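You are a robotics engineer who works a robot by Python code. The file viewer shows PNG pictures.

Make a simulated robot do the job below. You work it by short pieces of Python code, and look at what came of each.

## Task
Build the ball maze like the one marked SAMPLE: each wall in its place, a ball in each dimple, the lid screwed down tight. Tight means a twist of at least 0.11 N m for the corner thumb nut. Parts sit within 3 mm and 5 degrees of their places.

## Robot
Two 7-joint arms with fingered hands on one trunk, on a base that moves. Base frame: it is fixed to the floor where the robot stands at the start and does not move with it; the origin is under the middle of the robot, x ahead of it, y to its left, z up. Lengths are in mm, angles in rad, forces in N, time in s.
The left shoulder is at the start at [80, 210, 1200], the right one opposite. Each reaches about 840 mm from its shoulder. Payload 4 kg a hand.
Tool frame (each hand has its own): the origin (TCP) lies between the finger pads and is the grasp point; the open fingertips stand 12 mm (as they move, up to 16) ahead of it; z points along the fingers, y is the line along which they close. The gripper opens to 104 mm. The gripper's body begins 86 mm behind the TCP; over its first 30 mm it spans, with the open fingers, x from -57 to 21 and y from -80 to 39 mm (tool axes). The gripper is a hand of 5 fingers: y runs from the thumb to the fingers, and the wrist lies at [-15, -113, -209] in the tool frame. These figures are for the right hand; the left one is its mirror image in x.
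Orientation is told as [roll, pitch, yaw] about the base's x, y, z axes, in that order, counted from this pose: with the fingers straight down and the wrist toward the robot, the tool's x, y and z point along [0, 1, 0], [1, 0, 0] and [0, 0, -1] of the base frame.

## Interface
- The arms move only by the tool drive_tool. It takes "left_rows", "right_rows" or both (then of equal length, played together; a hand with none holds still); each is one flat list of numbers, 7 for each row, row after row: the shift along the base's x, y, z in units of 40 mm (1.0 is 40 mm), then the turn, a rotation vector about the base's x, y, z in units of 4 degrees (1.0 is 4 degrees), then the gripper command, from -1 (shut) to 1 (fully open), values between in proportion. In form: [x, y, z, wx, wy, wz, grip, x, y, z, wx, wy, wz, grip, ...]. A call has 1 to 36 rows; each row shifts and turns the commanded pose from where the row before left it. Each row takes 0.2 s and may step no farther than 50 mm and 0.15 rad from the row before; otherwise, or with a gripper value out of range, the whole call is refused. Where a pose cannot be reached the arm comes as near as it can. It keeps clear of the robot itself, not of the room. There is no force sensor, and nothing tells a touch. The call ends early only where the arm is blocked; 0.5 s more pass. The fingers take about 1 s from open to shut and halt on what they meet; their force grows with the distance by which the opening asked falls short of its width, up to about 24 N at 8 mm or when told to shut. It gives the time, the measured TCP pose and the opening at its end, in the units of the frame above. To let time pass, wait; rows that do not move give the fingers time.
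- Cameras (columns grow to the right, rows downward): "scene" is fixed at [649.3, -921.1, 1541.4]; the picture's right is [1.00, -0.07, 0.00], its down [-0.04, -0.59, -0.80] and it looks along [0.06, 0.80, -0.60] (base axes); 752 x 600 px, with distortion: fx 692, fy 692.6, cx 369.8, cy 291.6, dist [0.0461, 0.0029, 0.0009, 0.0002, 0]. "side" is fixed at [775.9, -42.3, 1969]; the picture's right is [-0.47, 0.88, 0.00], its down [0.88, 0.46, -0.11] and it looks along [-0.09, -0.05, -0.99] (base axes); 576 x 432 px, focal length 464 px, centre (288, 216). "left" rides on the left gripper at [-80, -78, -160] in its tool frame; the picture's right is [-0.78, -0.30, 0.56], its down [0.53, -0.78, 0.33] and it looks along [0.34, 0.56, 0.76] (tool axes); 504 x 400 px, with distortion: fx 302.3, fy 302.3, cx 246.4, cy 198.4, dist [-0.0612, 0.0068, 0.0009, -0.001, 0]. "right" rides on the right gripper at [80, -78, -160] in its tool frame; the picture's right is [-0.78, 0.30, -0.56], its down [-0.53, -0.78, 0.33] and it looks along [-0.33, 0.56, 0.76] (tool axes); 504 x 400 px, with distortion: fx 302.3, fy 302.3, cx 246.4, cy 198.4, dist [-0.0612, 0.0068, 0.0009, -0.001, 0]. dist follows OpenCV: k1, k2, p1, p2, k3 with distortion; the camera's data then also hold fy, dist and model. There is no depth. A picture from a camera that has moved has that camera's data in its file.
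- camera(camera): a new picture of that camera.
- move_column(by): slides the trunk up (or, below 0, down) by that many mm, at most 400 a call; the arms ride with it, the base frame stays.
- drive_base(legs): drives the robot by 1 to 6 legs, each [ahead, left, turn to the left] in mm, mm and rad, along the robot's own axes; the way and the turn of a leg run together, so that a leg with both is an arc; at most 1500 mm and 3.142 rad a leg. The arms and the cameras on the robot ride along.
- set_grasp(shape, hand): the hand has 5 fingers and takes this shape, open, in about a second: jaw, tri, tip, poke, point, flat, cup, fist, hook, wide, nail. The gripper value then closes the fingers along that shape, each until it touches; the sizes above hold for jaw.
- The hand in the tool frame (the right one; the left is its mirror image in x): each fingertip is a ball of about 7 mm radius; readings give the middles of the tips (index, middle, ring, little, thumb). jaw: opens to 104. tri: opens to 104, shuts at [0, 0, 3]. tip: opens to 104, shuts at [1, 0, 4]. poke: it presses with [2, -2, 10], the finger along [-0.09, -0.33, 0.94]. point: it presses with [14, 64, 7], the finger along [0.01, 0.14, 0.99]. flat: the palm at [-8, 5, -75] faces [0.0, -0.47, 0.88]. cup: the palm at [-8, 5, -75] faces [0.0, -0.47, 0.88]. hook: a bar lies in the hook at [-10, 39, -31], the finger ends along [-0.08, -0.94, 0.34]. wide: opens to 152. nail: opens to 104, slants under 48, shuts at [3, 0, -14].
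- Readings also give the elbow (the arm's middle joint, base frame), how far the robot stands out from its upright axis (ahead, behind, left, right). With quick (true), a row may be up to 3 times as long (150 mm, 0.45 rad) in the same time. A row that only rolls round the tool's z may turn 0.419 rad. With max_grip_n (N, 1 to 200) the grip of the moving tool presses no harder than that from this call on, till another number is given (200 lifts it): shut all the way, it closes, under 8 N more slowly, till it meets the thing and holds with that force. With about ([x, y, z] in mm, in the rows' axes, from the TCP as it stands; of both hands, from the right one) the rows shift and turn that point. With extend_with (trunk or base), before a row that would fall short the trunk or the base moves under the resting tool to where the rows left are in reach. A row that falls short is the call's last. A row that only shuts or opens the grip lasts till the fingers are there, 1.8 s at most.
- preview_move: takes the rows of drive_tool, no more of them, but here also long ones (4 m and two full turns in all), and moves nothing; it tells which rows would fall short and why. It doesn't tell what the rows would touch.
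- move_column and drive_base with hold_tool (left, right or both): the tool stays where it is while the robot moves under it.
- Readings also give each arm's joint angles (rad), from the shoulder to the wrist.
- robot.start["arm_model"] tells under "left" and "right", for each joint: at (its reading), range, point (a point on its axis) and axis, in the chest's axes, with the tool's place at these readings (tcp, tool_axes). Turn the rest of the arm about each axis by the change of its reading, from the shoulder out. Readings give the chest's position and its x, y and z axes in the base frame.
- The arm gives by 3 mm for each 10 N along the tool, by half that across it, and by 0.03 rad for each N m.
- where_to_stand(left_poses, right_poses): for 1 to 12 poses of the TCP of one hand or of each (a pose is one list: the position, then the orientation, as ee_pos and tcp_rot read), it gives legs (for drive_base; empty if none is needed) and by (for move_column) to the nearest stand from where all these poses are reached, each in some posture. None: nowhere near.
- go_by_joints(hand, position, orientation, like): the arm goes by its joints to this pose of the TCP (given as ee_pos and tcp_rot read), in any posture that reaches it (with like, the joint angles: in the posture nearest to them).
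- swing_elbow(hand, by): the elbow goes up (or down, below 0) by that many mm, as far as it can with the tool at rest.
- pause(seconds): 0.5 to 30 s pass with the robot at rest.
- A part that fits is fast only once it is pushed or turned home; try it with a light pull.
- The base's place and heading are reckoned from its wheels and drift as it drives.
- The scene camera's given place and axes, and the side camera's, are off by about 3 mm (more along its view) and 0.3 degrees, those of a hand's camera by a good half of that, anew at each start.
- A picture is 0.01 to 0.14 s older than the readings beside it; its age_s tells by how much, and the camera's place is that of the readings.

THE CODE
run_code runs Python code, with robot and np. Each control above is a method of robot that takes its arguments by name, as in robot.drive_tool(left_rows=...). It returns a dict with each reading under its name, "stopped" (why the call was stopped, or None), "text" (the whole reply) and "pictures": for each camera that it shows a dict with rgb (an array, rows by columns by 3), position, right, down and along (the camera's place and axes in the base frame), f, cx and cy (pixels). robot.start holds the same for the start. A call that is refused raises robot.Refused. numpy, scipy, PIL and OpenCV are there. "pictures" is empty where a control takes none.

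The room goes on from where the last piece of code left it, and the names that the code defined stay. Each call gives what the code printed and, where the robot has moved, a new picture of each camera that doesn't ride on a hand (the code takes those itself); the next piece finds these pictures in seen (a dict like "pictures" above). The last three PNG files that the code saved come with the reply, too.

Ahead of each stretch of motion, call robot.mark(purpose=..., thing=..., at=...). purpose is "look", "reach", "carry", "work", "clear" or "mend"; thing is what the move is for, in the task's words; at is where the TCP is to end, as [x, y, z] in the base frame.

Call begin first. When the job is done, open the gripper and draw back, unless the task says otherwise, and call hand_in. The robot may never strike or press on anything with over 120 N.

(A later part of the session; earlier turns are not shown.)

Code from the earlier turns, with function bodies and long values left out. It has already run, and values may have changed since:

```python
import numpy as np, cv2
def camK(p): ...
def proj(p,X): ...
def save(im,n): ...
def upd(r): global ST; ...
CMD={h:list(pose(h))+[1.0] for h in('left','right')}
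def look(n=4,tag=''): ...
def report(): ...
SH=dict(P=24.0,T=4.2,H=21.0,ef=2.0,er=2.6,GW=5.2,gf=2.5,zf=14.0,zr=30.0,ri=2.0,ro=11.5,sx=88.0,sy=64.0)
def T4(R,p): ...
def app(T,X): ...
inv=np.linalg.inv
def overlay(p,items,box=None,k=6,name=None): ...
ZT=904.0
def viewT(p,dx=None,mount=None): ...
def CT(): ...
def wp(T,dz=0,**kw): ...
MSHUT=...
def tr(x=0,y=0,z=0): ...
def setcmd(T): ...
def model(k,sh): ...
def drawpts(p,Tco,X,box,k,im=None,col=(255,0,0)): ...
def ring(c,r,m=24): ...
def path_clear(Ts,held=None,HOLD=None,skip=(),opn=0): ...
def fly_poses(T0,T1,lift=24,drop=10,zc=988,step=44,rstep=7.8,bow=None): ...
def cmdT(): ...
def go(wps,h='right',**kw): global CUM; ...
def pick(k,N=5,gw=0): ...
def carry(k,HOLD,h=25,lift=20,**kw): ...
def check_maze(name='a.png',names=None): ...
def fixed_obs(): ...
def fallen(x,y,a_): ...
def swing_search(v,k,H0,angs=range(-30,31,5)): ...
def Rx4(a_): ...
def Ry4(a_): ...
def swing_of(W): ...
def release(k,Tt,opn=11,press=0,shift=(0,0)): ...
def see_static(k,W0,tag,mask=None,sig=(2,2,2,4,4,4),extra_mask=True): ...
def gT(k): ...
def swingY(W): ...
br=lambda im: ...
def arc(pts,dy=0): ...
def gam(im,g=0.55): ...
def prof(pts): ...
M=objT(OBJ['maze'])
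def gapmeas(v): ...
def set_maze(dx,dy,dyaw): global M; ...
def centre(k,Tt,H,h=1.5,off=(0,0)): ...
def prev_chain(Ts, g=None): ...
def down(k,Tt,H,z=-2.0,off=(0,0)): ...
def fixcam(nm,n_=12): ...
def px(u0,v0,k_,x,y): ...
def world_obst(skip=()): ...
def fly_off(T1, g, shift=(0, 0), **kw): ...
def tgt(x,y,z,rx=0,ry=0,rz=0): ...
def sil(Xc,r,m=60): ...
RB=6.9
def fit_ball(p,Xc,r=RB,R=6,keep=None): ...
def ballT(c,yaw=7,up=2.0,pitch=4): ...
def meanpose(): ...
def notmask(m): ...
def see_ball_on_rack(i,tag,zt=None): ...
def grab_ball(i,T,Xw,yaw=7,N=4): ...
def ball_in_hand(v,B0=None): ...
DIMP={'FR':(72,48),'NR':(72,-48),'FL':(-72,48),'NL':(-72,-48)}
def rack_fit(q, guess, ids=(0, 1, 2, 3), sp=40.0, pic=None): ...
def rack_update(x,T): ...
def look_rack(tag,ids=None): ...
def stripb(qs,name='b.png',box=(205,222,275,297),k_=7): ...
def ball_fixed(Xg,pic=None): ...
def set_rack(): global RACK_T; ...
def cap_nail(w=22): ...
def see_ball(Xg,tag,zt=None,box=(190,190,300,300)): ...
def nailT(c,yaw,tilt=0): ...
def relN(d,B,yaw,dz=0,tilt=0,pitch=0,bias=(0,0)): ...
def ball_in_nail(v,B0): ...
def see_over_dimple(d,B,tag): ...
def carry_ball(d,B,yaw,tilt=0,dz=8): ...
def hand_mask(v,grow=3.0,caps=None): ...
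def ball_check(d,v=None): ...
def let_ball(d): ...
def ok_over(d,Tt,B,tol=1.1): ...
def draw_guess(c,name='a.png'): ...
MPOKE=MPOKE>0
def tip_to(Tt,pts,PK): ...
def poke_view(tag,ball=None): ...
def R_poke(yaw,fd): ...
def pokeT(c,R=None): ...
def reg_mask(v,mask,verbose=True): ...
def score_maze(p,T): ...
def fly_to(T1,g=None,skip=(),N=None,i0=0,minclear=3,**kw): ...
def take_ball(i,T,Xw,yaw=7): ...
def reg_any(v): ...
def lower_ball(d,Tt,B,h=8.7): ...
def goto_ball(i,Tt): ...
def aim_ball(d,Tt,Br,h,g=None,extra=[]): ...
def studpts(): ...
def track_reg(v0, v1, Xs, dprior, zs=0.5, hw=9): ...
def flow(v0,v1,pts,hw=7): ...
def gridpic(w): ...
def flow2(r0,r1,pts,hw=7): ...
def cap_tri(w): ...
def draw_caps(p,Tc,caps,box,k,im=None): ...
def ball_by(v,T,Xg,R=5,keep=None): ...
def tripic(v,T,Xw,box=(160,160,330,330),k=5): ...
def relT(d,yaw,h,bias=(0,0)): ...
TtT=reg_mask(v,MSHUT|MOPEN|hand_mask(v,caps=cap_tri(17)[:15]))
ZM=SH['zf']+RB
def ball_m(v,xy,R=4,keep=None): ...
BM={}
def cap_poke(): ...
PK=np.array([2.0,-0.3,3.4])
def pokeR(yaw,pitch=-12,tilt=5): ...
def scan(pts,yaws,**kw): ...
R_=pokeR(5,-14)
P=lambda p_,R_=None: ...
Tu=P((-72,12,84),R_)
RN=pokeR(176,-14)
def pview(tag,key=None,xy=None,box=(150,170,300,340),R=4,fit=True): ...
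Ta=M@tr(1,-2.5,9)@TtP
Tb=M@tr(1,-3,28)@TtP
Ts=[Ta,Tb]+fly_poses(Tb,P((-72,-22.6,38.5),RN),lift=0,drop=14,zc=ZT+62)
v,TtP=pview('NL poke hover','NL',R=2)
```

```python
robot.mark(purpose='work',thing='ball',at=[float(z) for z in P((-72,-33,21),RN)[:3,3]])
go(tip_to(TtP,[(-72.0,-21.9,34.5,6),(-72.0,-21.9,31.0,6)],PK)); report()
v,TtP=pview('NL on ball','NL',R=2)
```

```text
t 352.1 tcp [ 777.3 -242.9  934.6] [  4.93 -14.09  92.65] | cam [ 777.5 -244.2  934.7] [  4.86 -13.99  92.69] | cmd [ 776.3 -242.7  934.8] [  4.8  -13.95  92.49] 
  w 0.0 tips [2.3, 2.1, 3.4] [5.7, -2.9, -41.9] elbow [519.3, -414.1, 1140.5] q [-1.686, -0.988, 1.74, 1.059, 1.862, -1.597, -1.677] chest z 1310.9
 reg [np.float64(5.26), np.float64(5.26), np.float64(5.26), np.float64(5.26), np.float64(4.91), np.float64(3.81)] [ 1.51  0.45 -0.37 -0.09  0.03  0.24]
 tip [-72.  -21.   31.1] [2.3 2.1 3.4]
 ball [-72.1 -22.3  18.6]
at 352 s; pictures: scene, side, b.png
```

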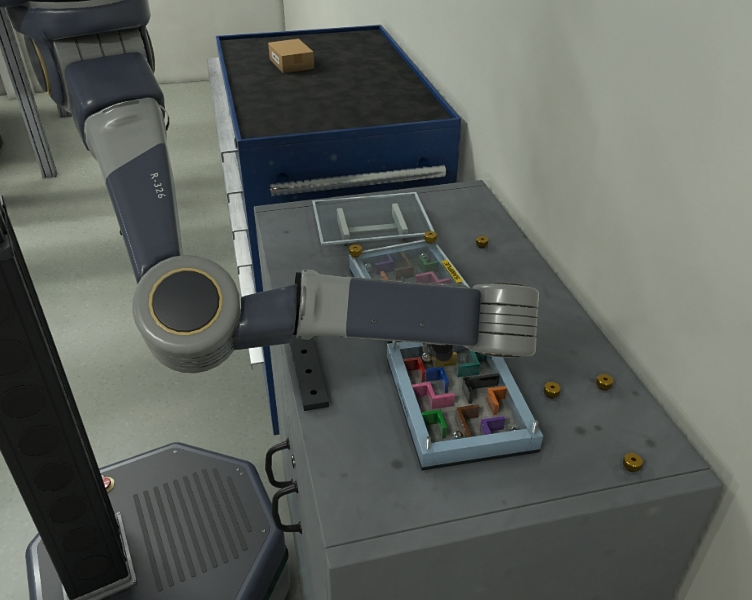

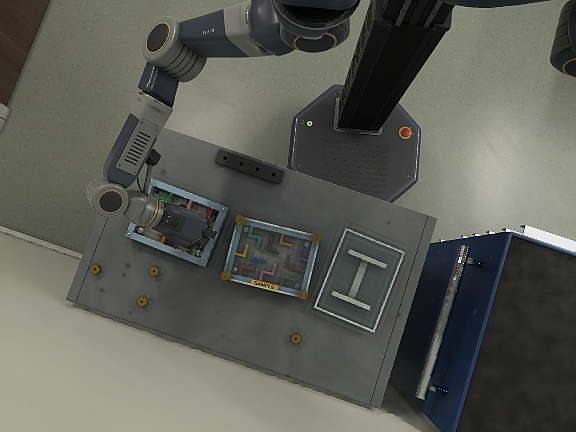

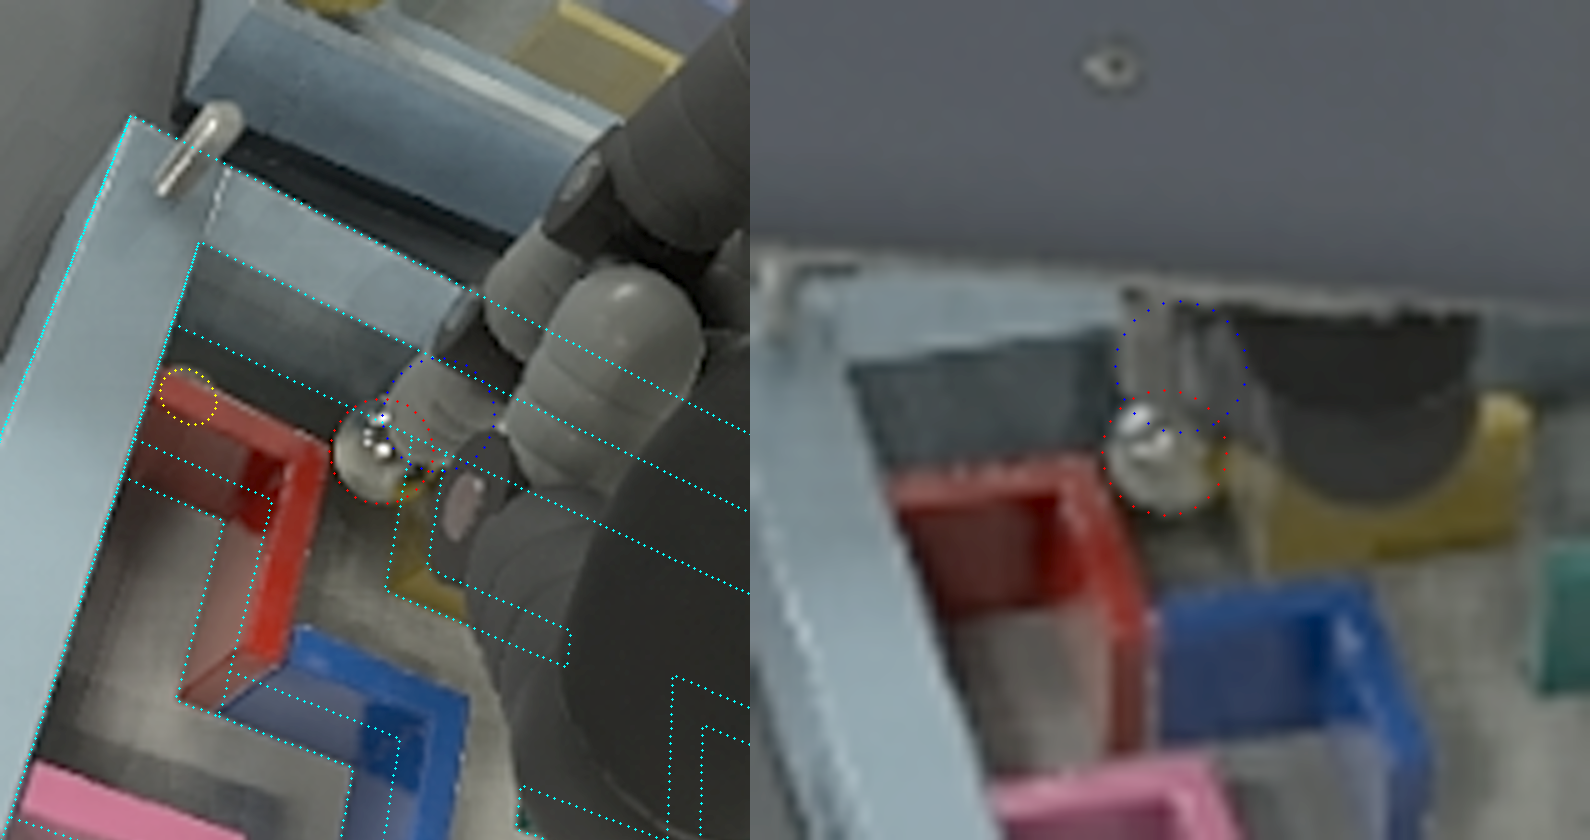

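```python
go(tip_to(TtP,[(-72,-34.5,30.4,15),(-72,-43,35.5,15),(-72,-34,39.5,15),(-72,-23,38,15)],PK)); report()
v,TtP=pview('NL stroke1','NL',xy=(-72,-33),R=9)
```

```text
t 353.4 tcp [ 775.6 -243.3  943. ] [  4.93 -14.09  92.65] | cam [ 774.4 -241.8  944.1] [  4.79 -14.09  92.72] | cmd [ 775.2 -242.9  941.8] [  4.77 -13.96  92.47] 
  w 0.0 tips [2.3, 2.1, 3.4] [5.7, -2.9, -41.9] elbow [515.2, -411.6, 1144.0] q [-1.672, -0.993, 1.744, 1.089, 1.864, -1.604, -1.655] chest z 1310.9
 reg [np.float64(5.13), np.float64(5.13), np.float64(5.13), np.float64(5.13), np.float64(4.95), np.float64(3.75)] [-0.01 -0.79  1.86  0.03  0.14  0.19]
 tip [-73.3 -22.6  38.2] [2.3 2.1 3.4]
 ball [-71.7 -32.4  18.6]
at 353 s; pictures: scene, side, b.png
```

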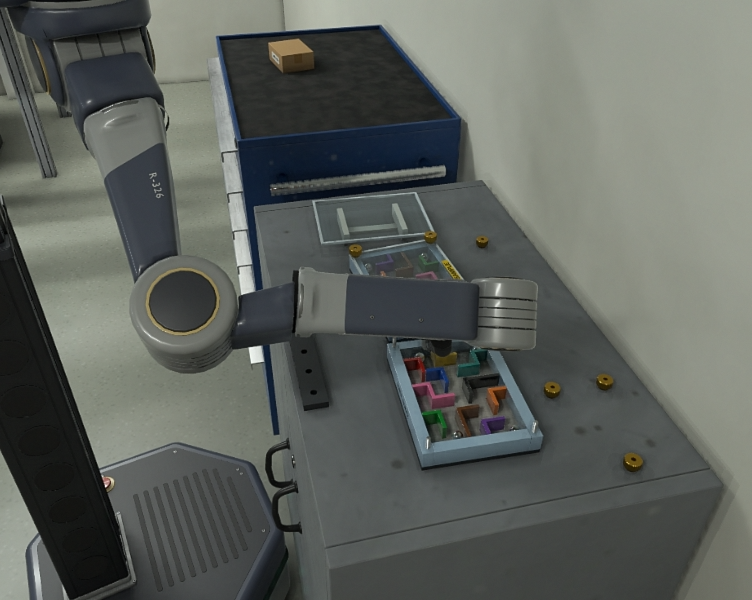

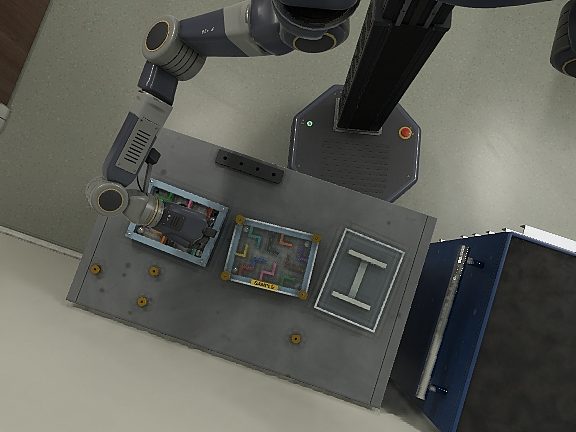

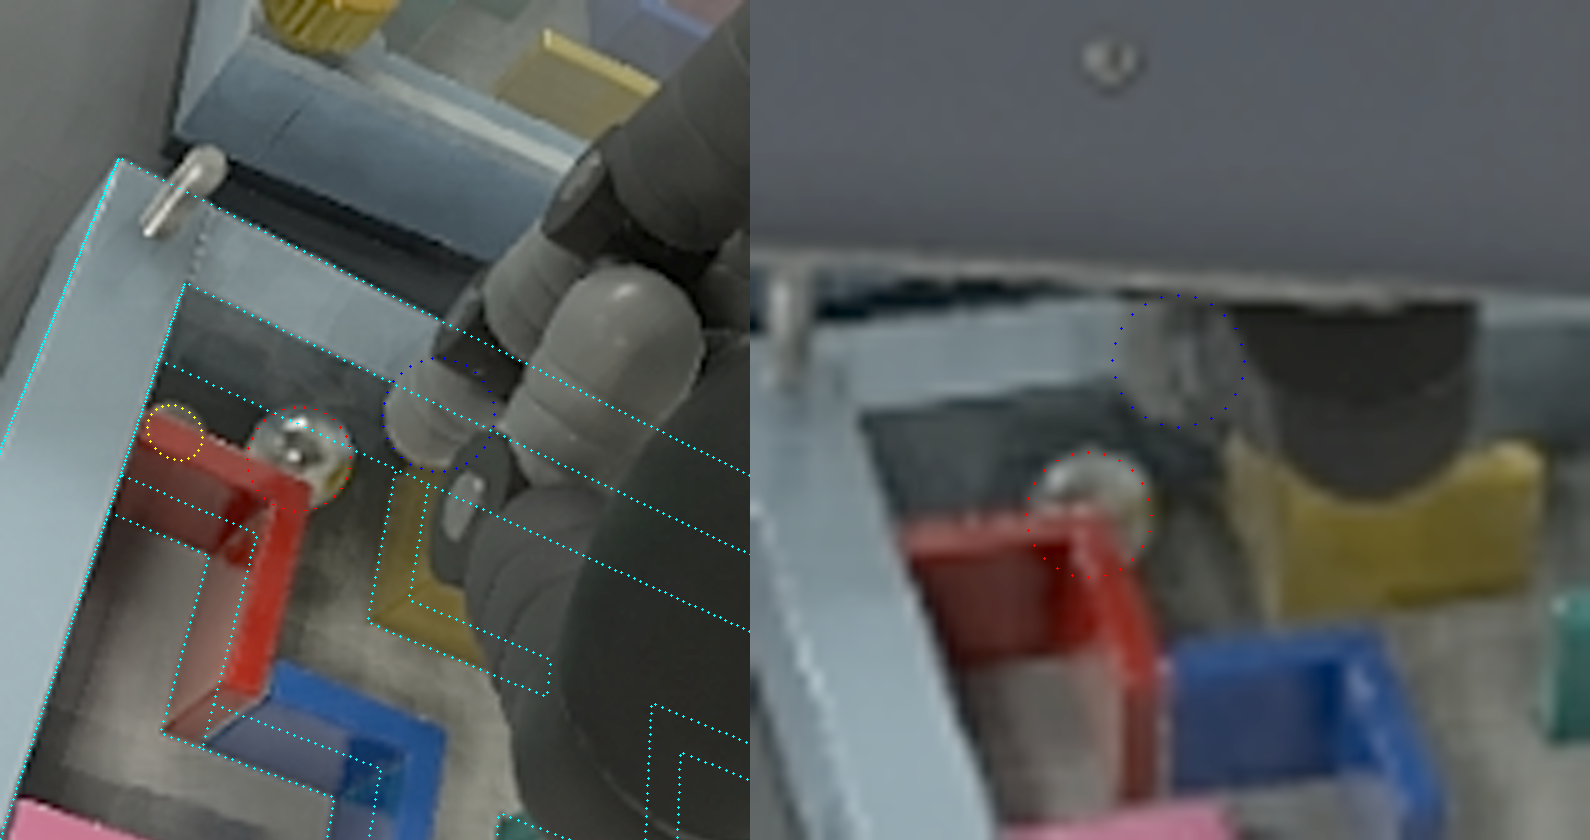

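```python
go(tip_to(TtP,[(-72,-22.4,30,8),(-72,-24.2,25,3.5)],PK)); report()
v,TtP=pview('NL wedge','NL',xy=(-72,-38),R=7)
```

```text
t 354.5 tcp [ 773.8 -244.3  930.5] [  4.81 -14.04  92.53] | cam [ 774.4 -244.7  930.8] [  4.82 -14.11  92.63] | cmd [ 774.  -243.   928.8] [  4.8  -13.95  92.53] 
  w 0.0 tips [2.3, 2.1, 3.4] [5.7, -2.9, -41.9] elbow [511.6, -412.2, 1139.3] q [-1.676, -0.977, 1.735, 1.061, 1.854, -1.595, -1.688] chest z 1311.0
 reg [np.float64(5.42), np.float64(5.42), np.float64(5.42), np.float64(5.42), np.float64(5.17), np.float64(3.51)] [ 0.92  0.23 -0.28 -0.    0.1   0.18]
 tip [-71.3 -24.   27.1] [2.3 2.1 3.4]
 ball [-71.3 -33.1  18.6]
at 354 s; pictures: scene, side, b.png
```

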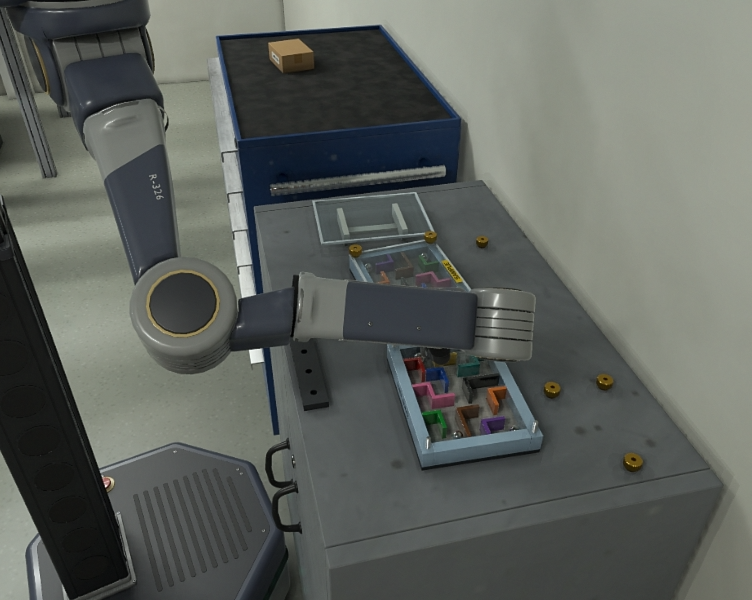

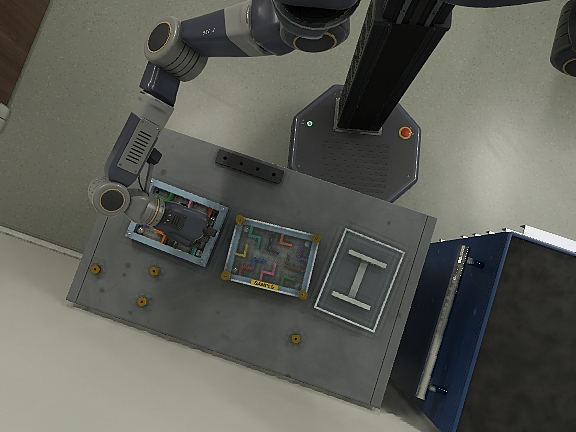

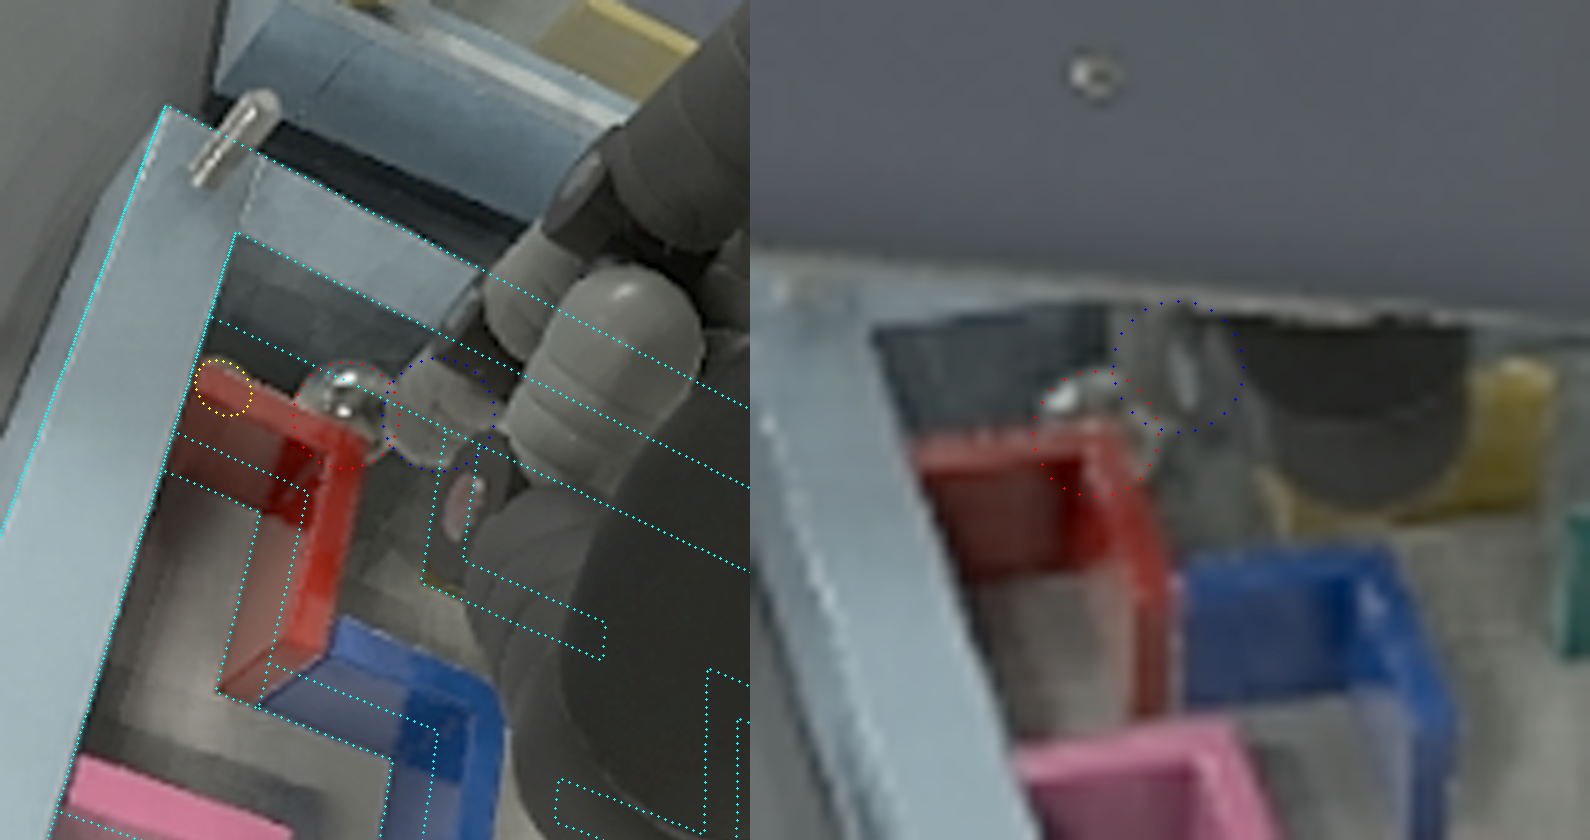

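```python
def arc(b0,phi0,phis,X,dz=0,R=12.8,step=9):
    out=[]
    for ph in phis:
        by=b0-R*np.radians(phi0-ph); out.append((X,by+R*np.sin(np.radians(ph)),ZM+R*np.cos(np.radians(ph))+dz,step))
    return out
pts=arc(-33.1,47,(35,20,5,-9),-71.8,dz=1.3); print(np.round(pts,1))
go(tip_to(TtP,pts+[(-71.8,-48.5,39,8),(-71.8,-42,44,9)],PK)); report()
v,TtP=pview('NL rolled','NL',xy=(-72,-47),R=3)
```

```text
[[-71.8 -28.4  30.4   9. ]
 [-71.8 -34.8  31.9   9. ]
 [-71.8 -41.4  32.7   9. ]
 [-71.8 -47.6  32.6   9. ]]
t 356.0 tcp [ 756.7 -245.8  946.2] [  4.87 -13.87  92.53] | cam [ 756.8 -246.4  946.3] [  4.94 -14.07  92.6 ] | cmd [ 756.3 -245.2  947.8] [  4.81 -14.02  92.45] 
  w 0.0 tips [2.3, 2.1, 3.4] [5.7, -2.9, -41.9] elbow [494.4, -419.6, 1139.6] q [-1.593, -0.976, 1.723, 1.173, 1.848, -1.614, -1.634] chest z 1310.9
 reg [np.float64(5.12), np.float64(5.12), np.float64(5.12), np.float64(5.12), np.float64(5.12), np.float64(3.12)] [ 0.72  0.84  0.82 -0.14  0.14  0.18]
 tip [-71.4 -42.4  41.3] [2.3 2.1 3.4]
 ball [-71.5 -47.7  18.6]
at 356 s; pictures: scene, side, b.png
```

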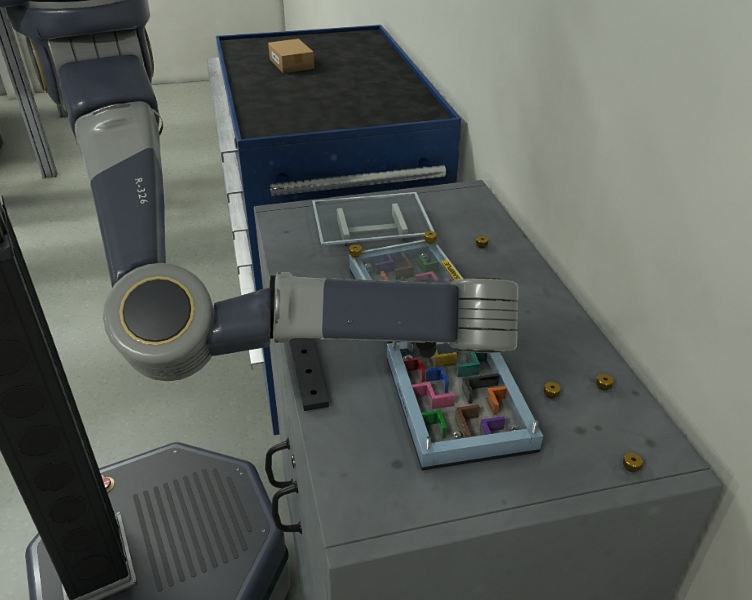

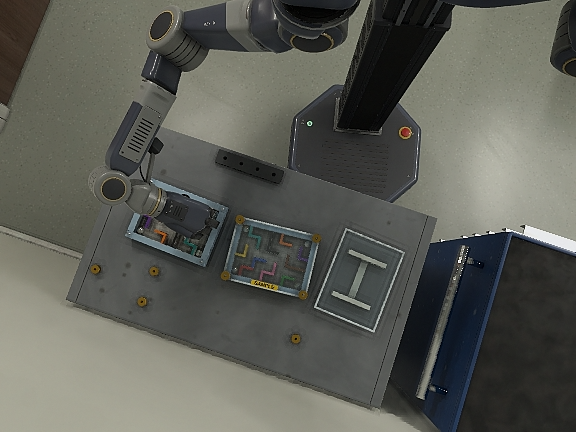

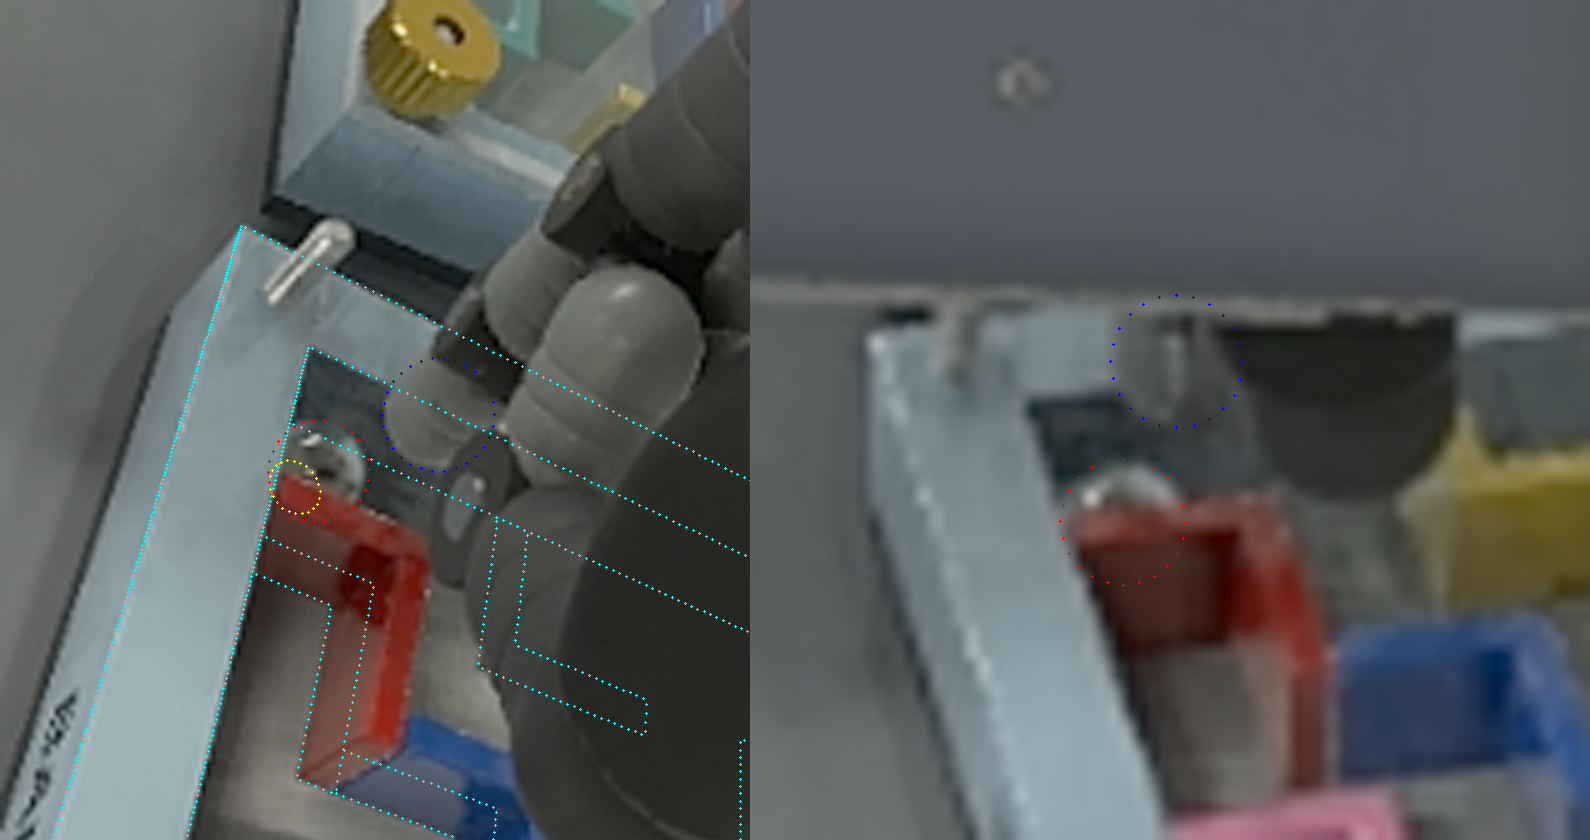

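```python
setcmd(M@TtP); T1=P((69.3,-22.2,37.5),RN)
robot.mark(purpose='reach',thing='ball',at=[float(z) for z in P((69.3,-22,31),RN)[:3,3]])
Ts=fly_poses(cmdT(),T1,lift=0,drop=9,zc=ZT+54,step=42); print(len(Ts),path_clear(Ts))
go([wp(T_,step=50,rstep=8.55) for T_ in Ts]); report()
v,TtP=pview('NR poke hover','NR',R=2)
```

```text
5 [(4.3, 4, 'idxtip', 'brown'), (7.4, 4, 'idxtip', 'rim'), (8.7, 4, 'idxtip', 'green'), (14.5, 0, 'idxtip', 'red')]
t 357.5 tcp [ 790.3 -385.1  942.5] [  5.44 -14.21  92.42] | cam [ 791.8 -385.2  941.2] [  5.51 -14.29  92.39] | cmd [ 791.7 -383.2  941.3] [  5.   -14.    92.38] 
  w 0.0 tips [2.3, 2.1, 3.4] [5.7, -2.9, -41.9] elbow [567.7, -411.5, 1184.5] q [-1.859, -1.159, 1.93, 0.379, 1.789, -1.892, -2.105] chest z 1309.3
 reg [np.float64(5.72), np.float64(5.72), np.float64(5.72), np.float64(5.72), np.float64(5.32), np.float64(4.23)] [ 1.65  1.08 -0.21 -0.06 -0.08  0.09]
 tip [ 69.7 -23.5  37.5] [2.3 2.1 3.4]
 ball [ 67.4 -21.5  18.6]
at 357 s; pictures: scene, side, b.png
```

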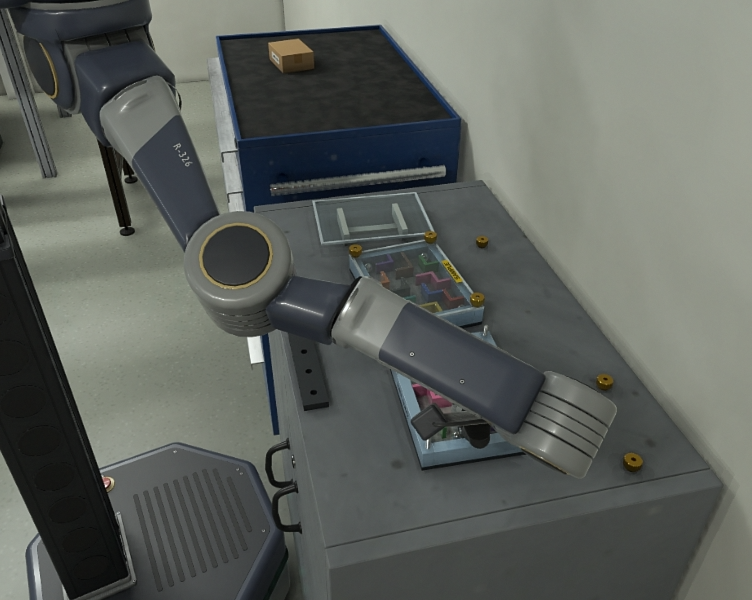

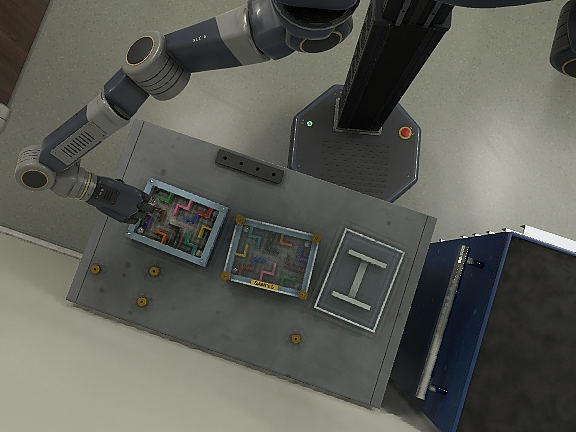

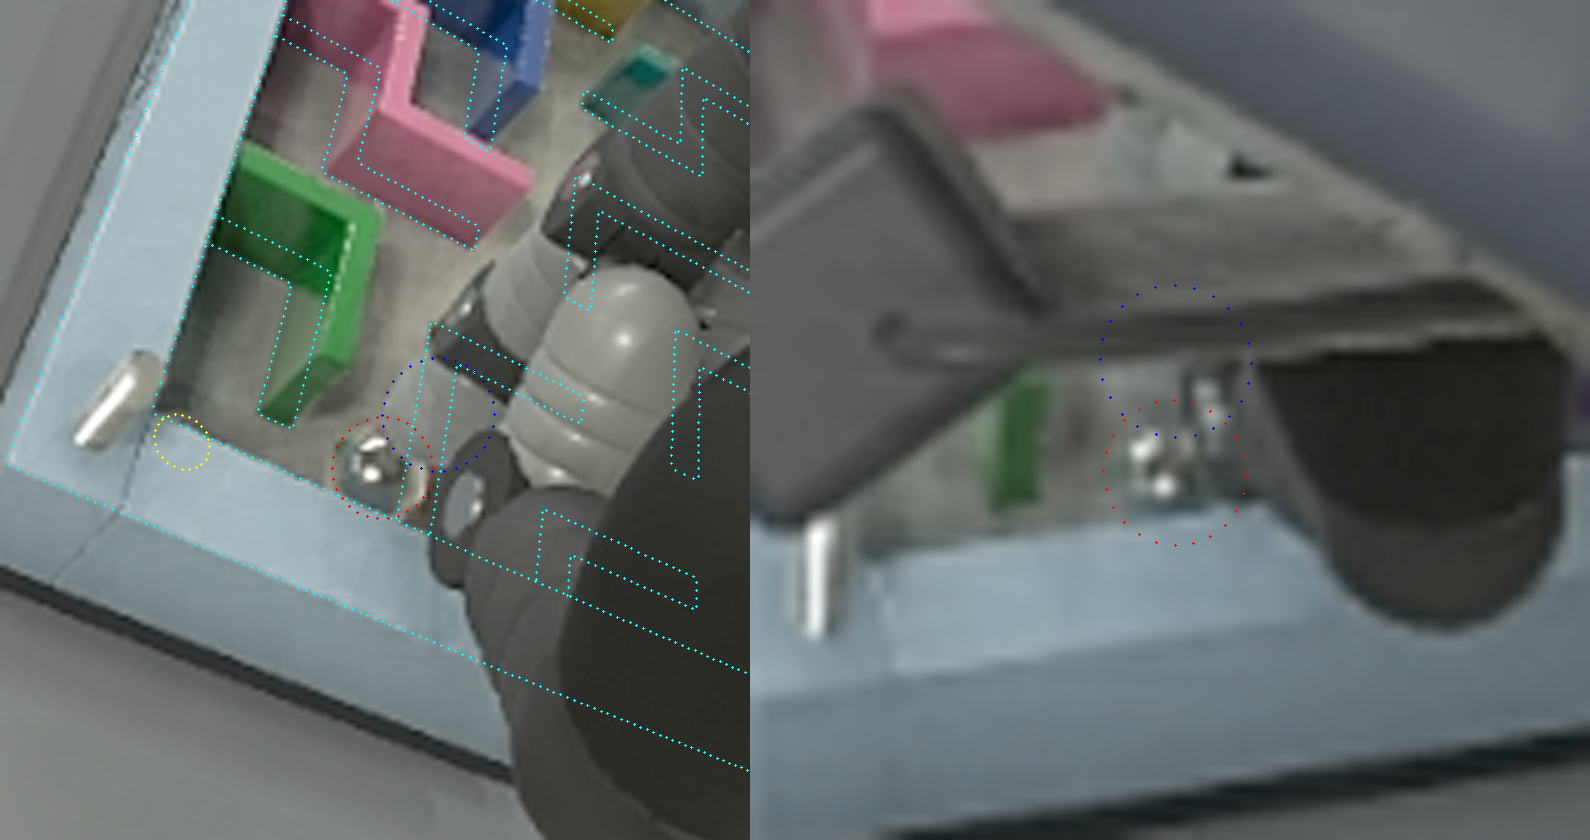

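```python
robot.mark(purpose='work',thing='ball',at=[float(z) for z in P((72,-47,33),RN)[:3,3]])
go(tip_to(TtP,[(68.8,-21.8,34,6),(68.8,-21.8,31.0,6)],PK)); report()
v,TtP=pview('NR on ball','NR',xy=(69,-22),R=2); c=app(TtP,PK)
if abs(c[0]-69)<1.8 and 29.8<c[2]<31.9:
    go(tip_to(TtP,[(72.0,-34.5,30.4,15),(73.5,-43,35.5,15),(72.5,-34,39.5,15),(71.3,-24,37,15)],PK)); report()
    v,TtP=pview('NR stroke1','NR',xy=(71,-32),R=7)
```

```text
t 358.4 tcp [ 792.3 -381.6  937.1] [  4.98 -14.09  92.53] | cam [ 791.1 -382.8  936.3] [  4.96 -14.15  92.53] | cmd [ 792.1 -382.7  934.8] [  5.45 -14.38  92.32] 
  w 0.0 tips [2.3, 2.1, 3.4] [5.7, -2.9, -41.9] elbow [569.3, -408.1, 1182.5] q [-1.857, -1.157, 1.874, 0.377, 1.84, -1.866, -2.119] chest z 1309.9
 reg [np.float64(5.56), np.float64(5.56), np.float64(5.56), np.float64(5.56), np.float64(5.56), np.float64(5.16)] [ 1.17 -0.46  0.32 -0.04 -0.06  0.13]
 tip [ 67.7 -22.5  32.1] [2.3 2.1 3.4]
 ball [ 66.8 -20.8  18.6]
at 358 s; pictures: scene, side, b.png
```

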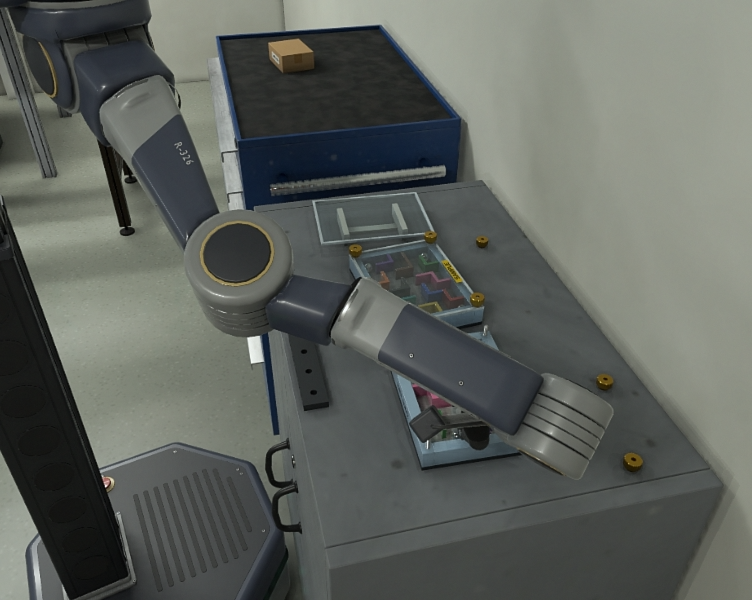

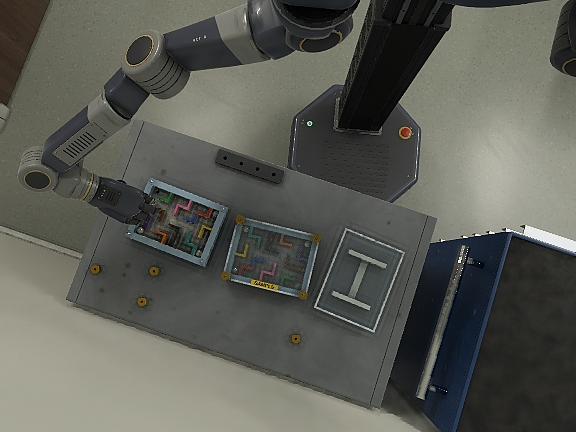

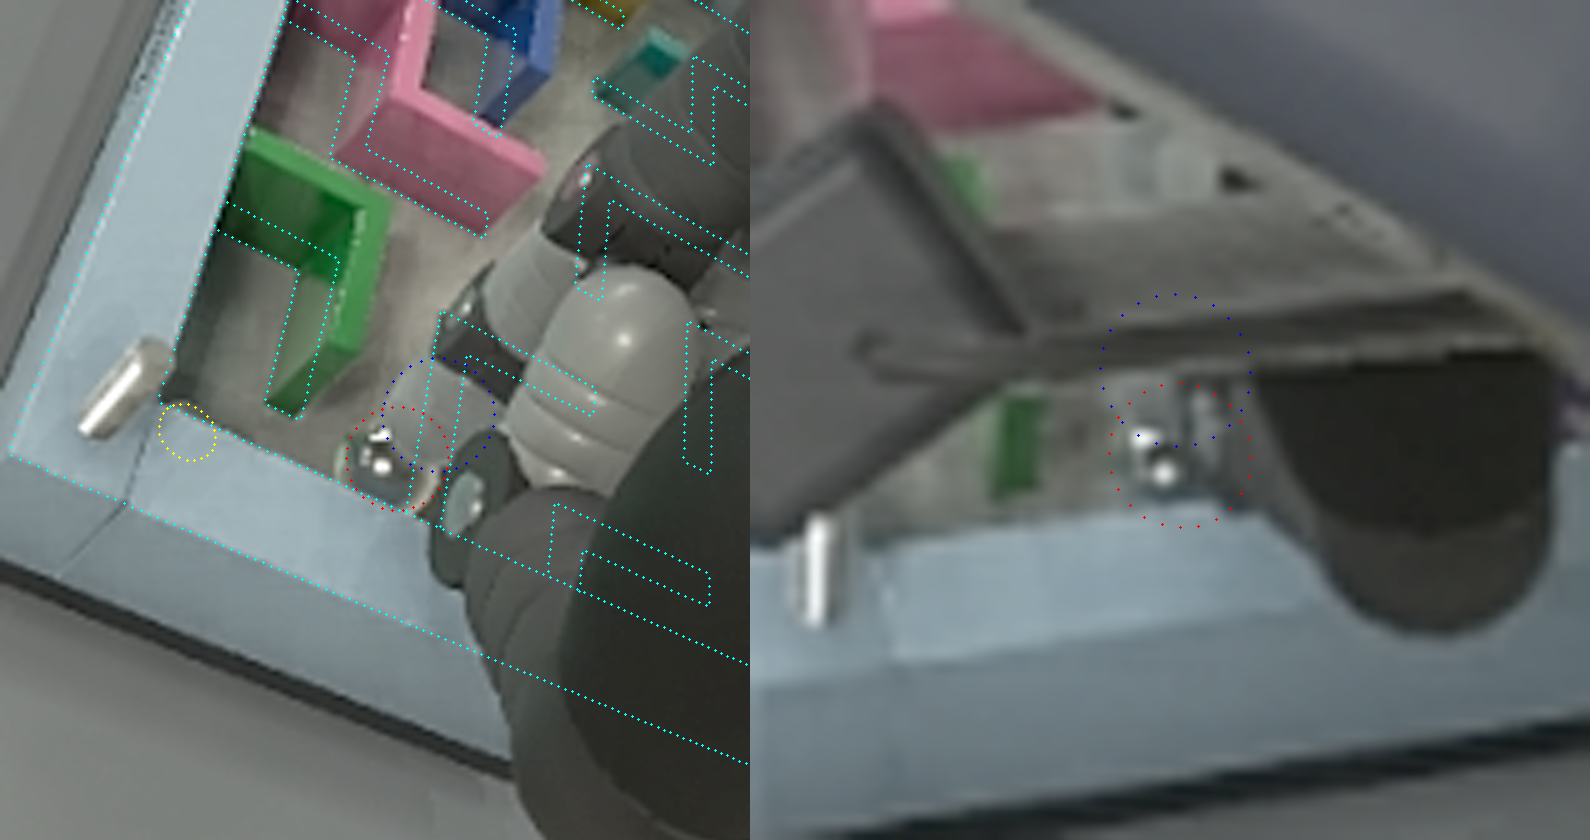

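```python
go(tip_to(TtP,[(68.0,-22.5,31.3,6),(72.2,-35,30.6,15),(73.5,-43,35.8,15),(72.5,-34,39.8,15),(71.3,-24,37.5,15)],PK)); report()
v,TtP=pview('NR stroke1','NR',xy=(71,-31),R=7)
```

```text
t 359.8 tcp [ 791.5 -386.4  940.7] [  4.98 -14.09  92.53] | cam [ 791.5 -386.9  940.5] [  5.   -14.27  92.6 ] | cmd [ 790.1 -385.4  941.3] [  4.93 -14.21  92.41] 
  w 0.0 tips [2.3, 2.1, 3.4] [5.7, -2.9, -41.9] elbow [571.3, -412.5, 1188.5] q [-1.857, -1.168, 1.874, 0.368, 1.841, -1.878, -2.122] chest z 1309.9
 reg [np.float64(5.76), np.float64(5.76), np.float64(5.76), np.float64(5.76), np.float64(5.23), np.float64(5.05)] [ 1.74 -0.25  0.21  0.03  0.02  0.17]
 tip [ 71.2 -22.8  36.5] [2.3 2.1 3.4]
 ball [ 66.7 -28.7  18.6]
at 360 s; pictures: scene, side, b.png
```

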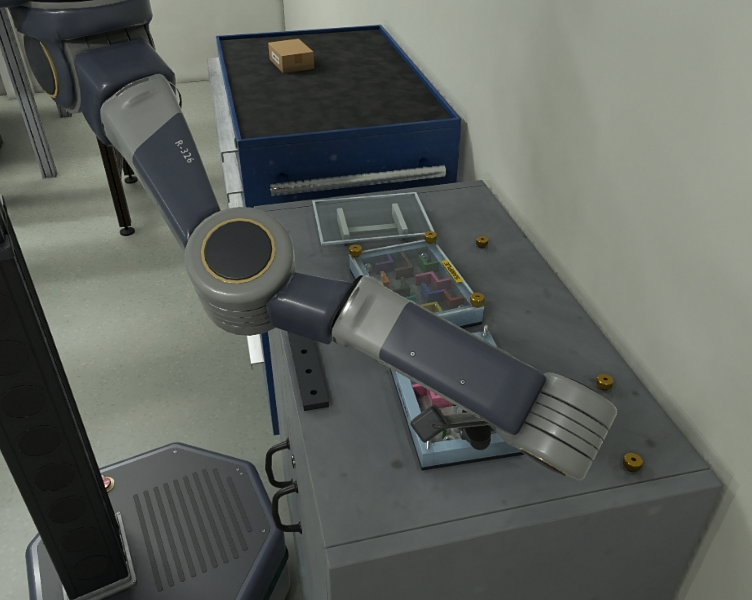

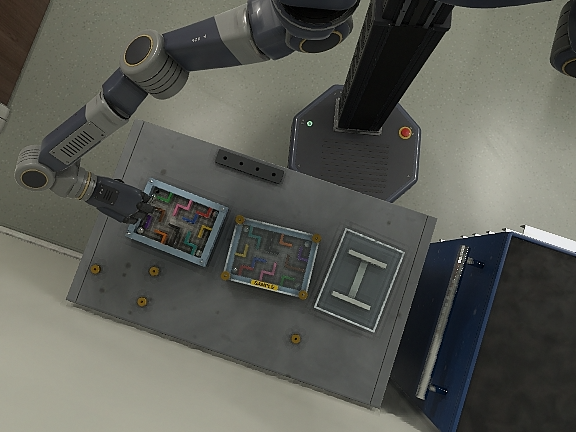

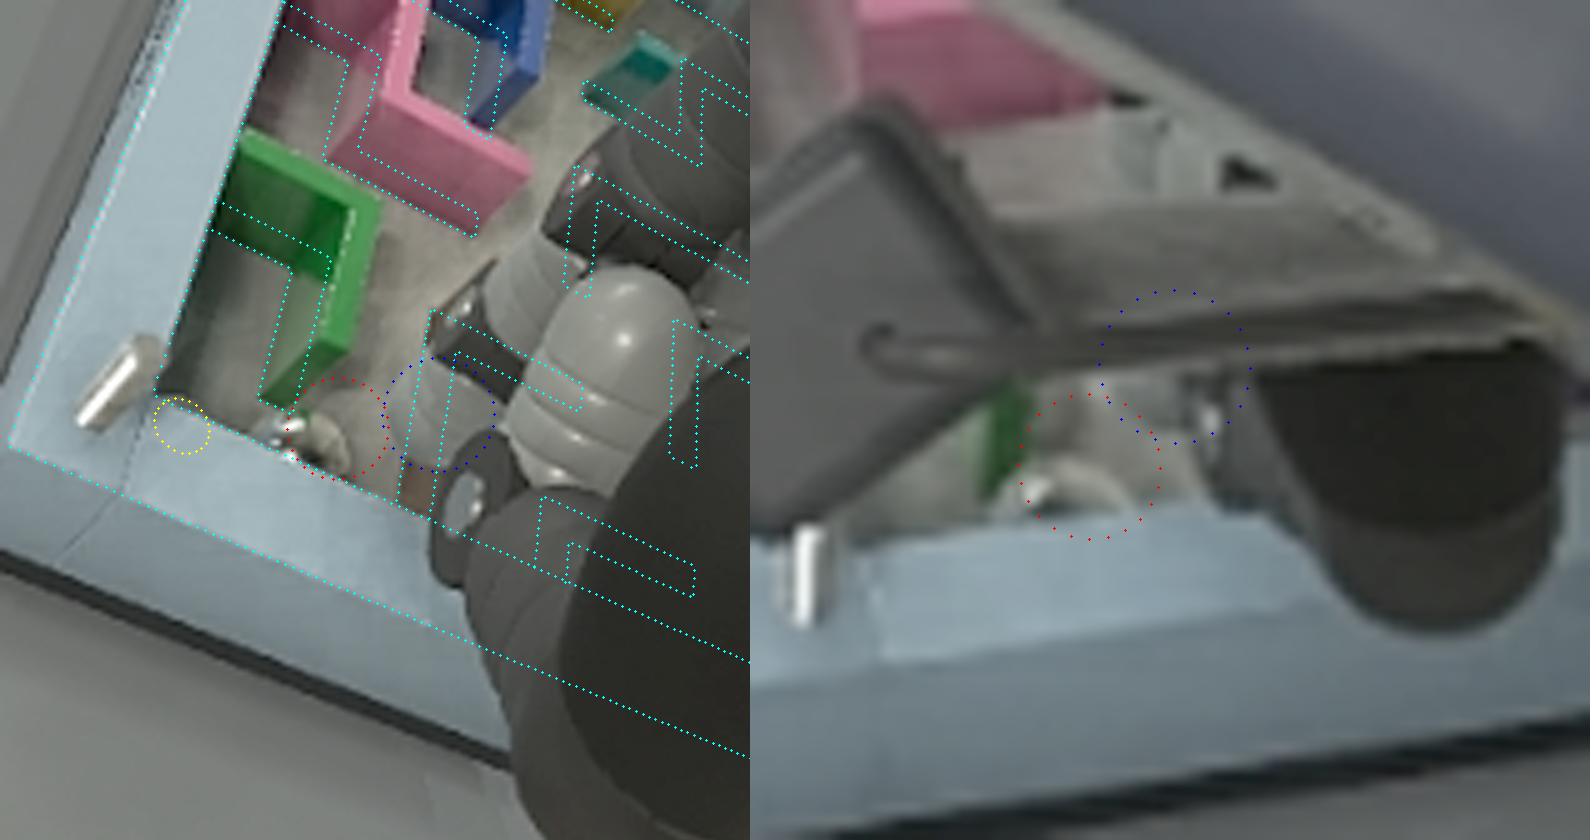

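```python
def ball_px(v,u):
    d=np.r_[cv2.undistortPoints(np.array([[u]],float),*camK(v))[0,0],1]; Ti=inv(v['Tm']); C_=Ti[:3,3]; d=Ti[:3,:3]@d; return C_+d*(ZM-C_[2])/d[2]
X=ball_px(v,[209.6,261.6]); print(X)
X2=ball_m(v,X[:2],R=1,keep=lambda u,c:(u[:,1]<c[1]-1+0.45*(u[:,0]-c[0]))*1.0+1e-6); print(X2)
save(gam(drawpts(v,np.eye(4),sil(app(v['Tm'],X2),RB,30),(180,230,250,290),12),.7),'a.png')
```

```text
[ 73.97175466 -33.05023335  18.61838167]
[ 73.71008893 -33.94436834  18.61838167]
at 360 s; pictures: a.png
```

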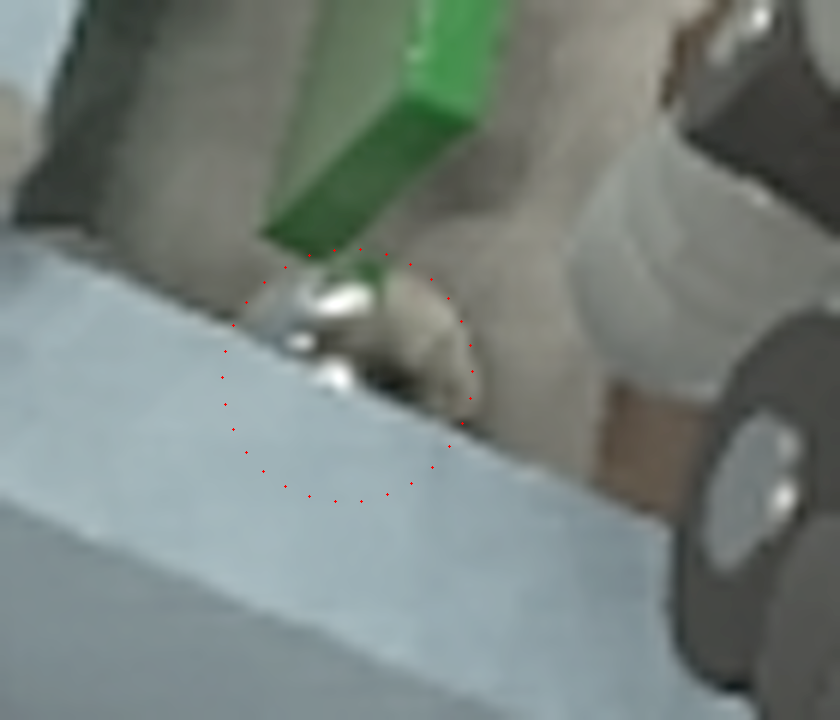

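```python
pts=arc(-33.6,38,(38,22,5,-15),72.8,dz=-0.5); pts=[(x-0.5*i,y,z,s_) for i,(x,y,z,s_) in enumerate(pts)]; print(np.round(pts,1))
go(tip_to(TtP,[(72.8,-24.5,31,8)]+pts+[(71,-49,38,8),(69,-42,44,10)],PK)); report()
v,TtP=pview('NR rolled','NR',xy=(72,-48),fit=False)
```

```text
[[ 72.8 -25.7  28.2   9. ]
 [ 72.3 -32.4  30.    9. ]
 [ 71.8 -39.9  30.9   9. ]
 [ 71.3 -48.8  30.5   9. ]]
t 361.6 tcp [ 773.  -387.9  946.5] [  4.98 -14.09  92.53] | cam [ 773.7 -386.9  946. ] [  4.96 -14.23  92.59] | cmd [ 772.  -385.1  947.8] [  5.03 -14.25  92.43] 
  w 0.0 tips [2.3, 2.1, 3.4] [5.7, -2.9, -41.9] elbow [544.0, -422.3, 1181.1] q [-1.747, -1.14, 1.864, 0.538, 1.833, -1.876, -2.051] chest z 1309.9
 reg [np.float64(5.17), np.float64(5.17), np.float64(5.17), np.float64(5.17), np.float64(5.17), np.float64(4.82)] [ 0.59  0.71 -0.27  0.03  0.04  0.17]
 tip [ 70.2 -41.4  42.6] [2.3 2.1 3.4]
 ball [ 72.  -48.   18.6]
at 362 s; pictures: scene, side, b.png
```

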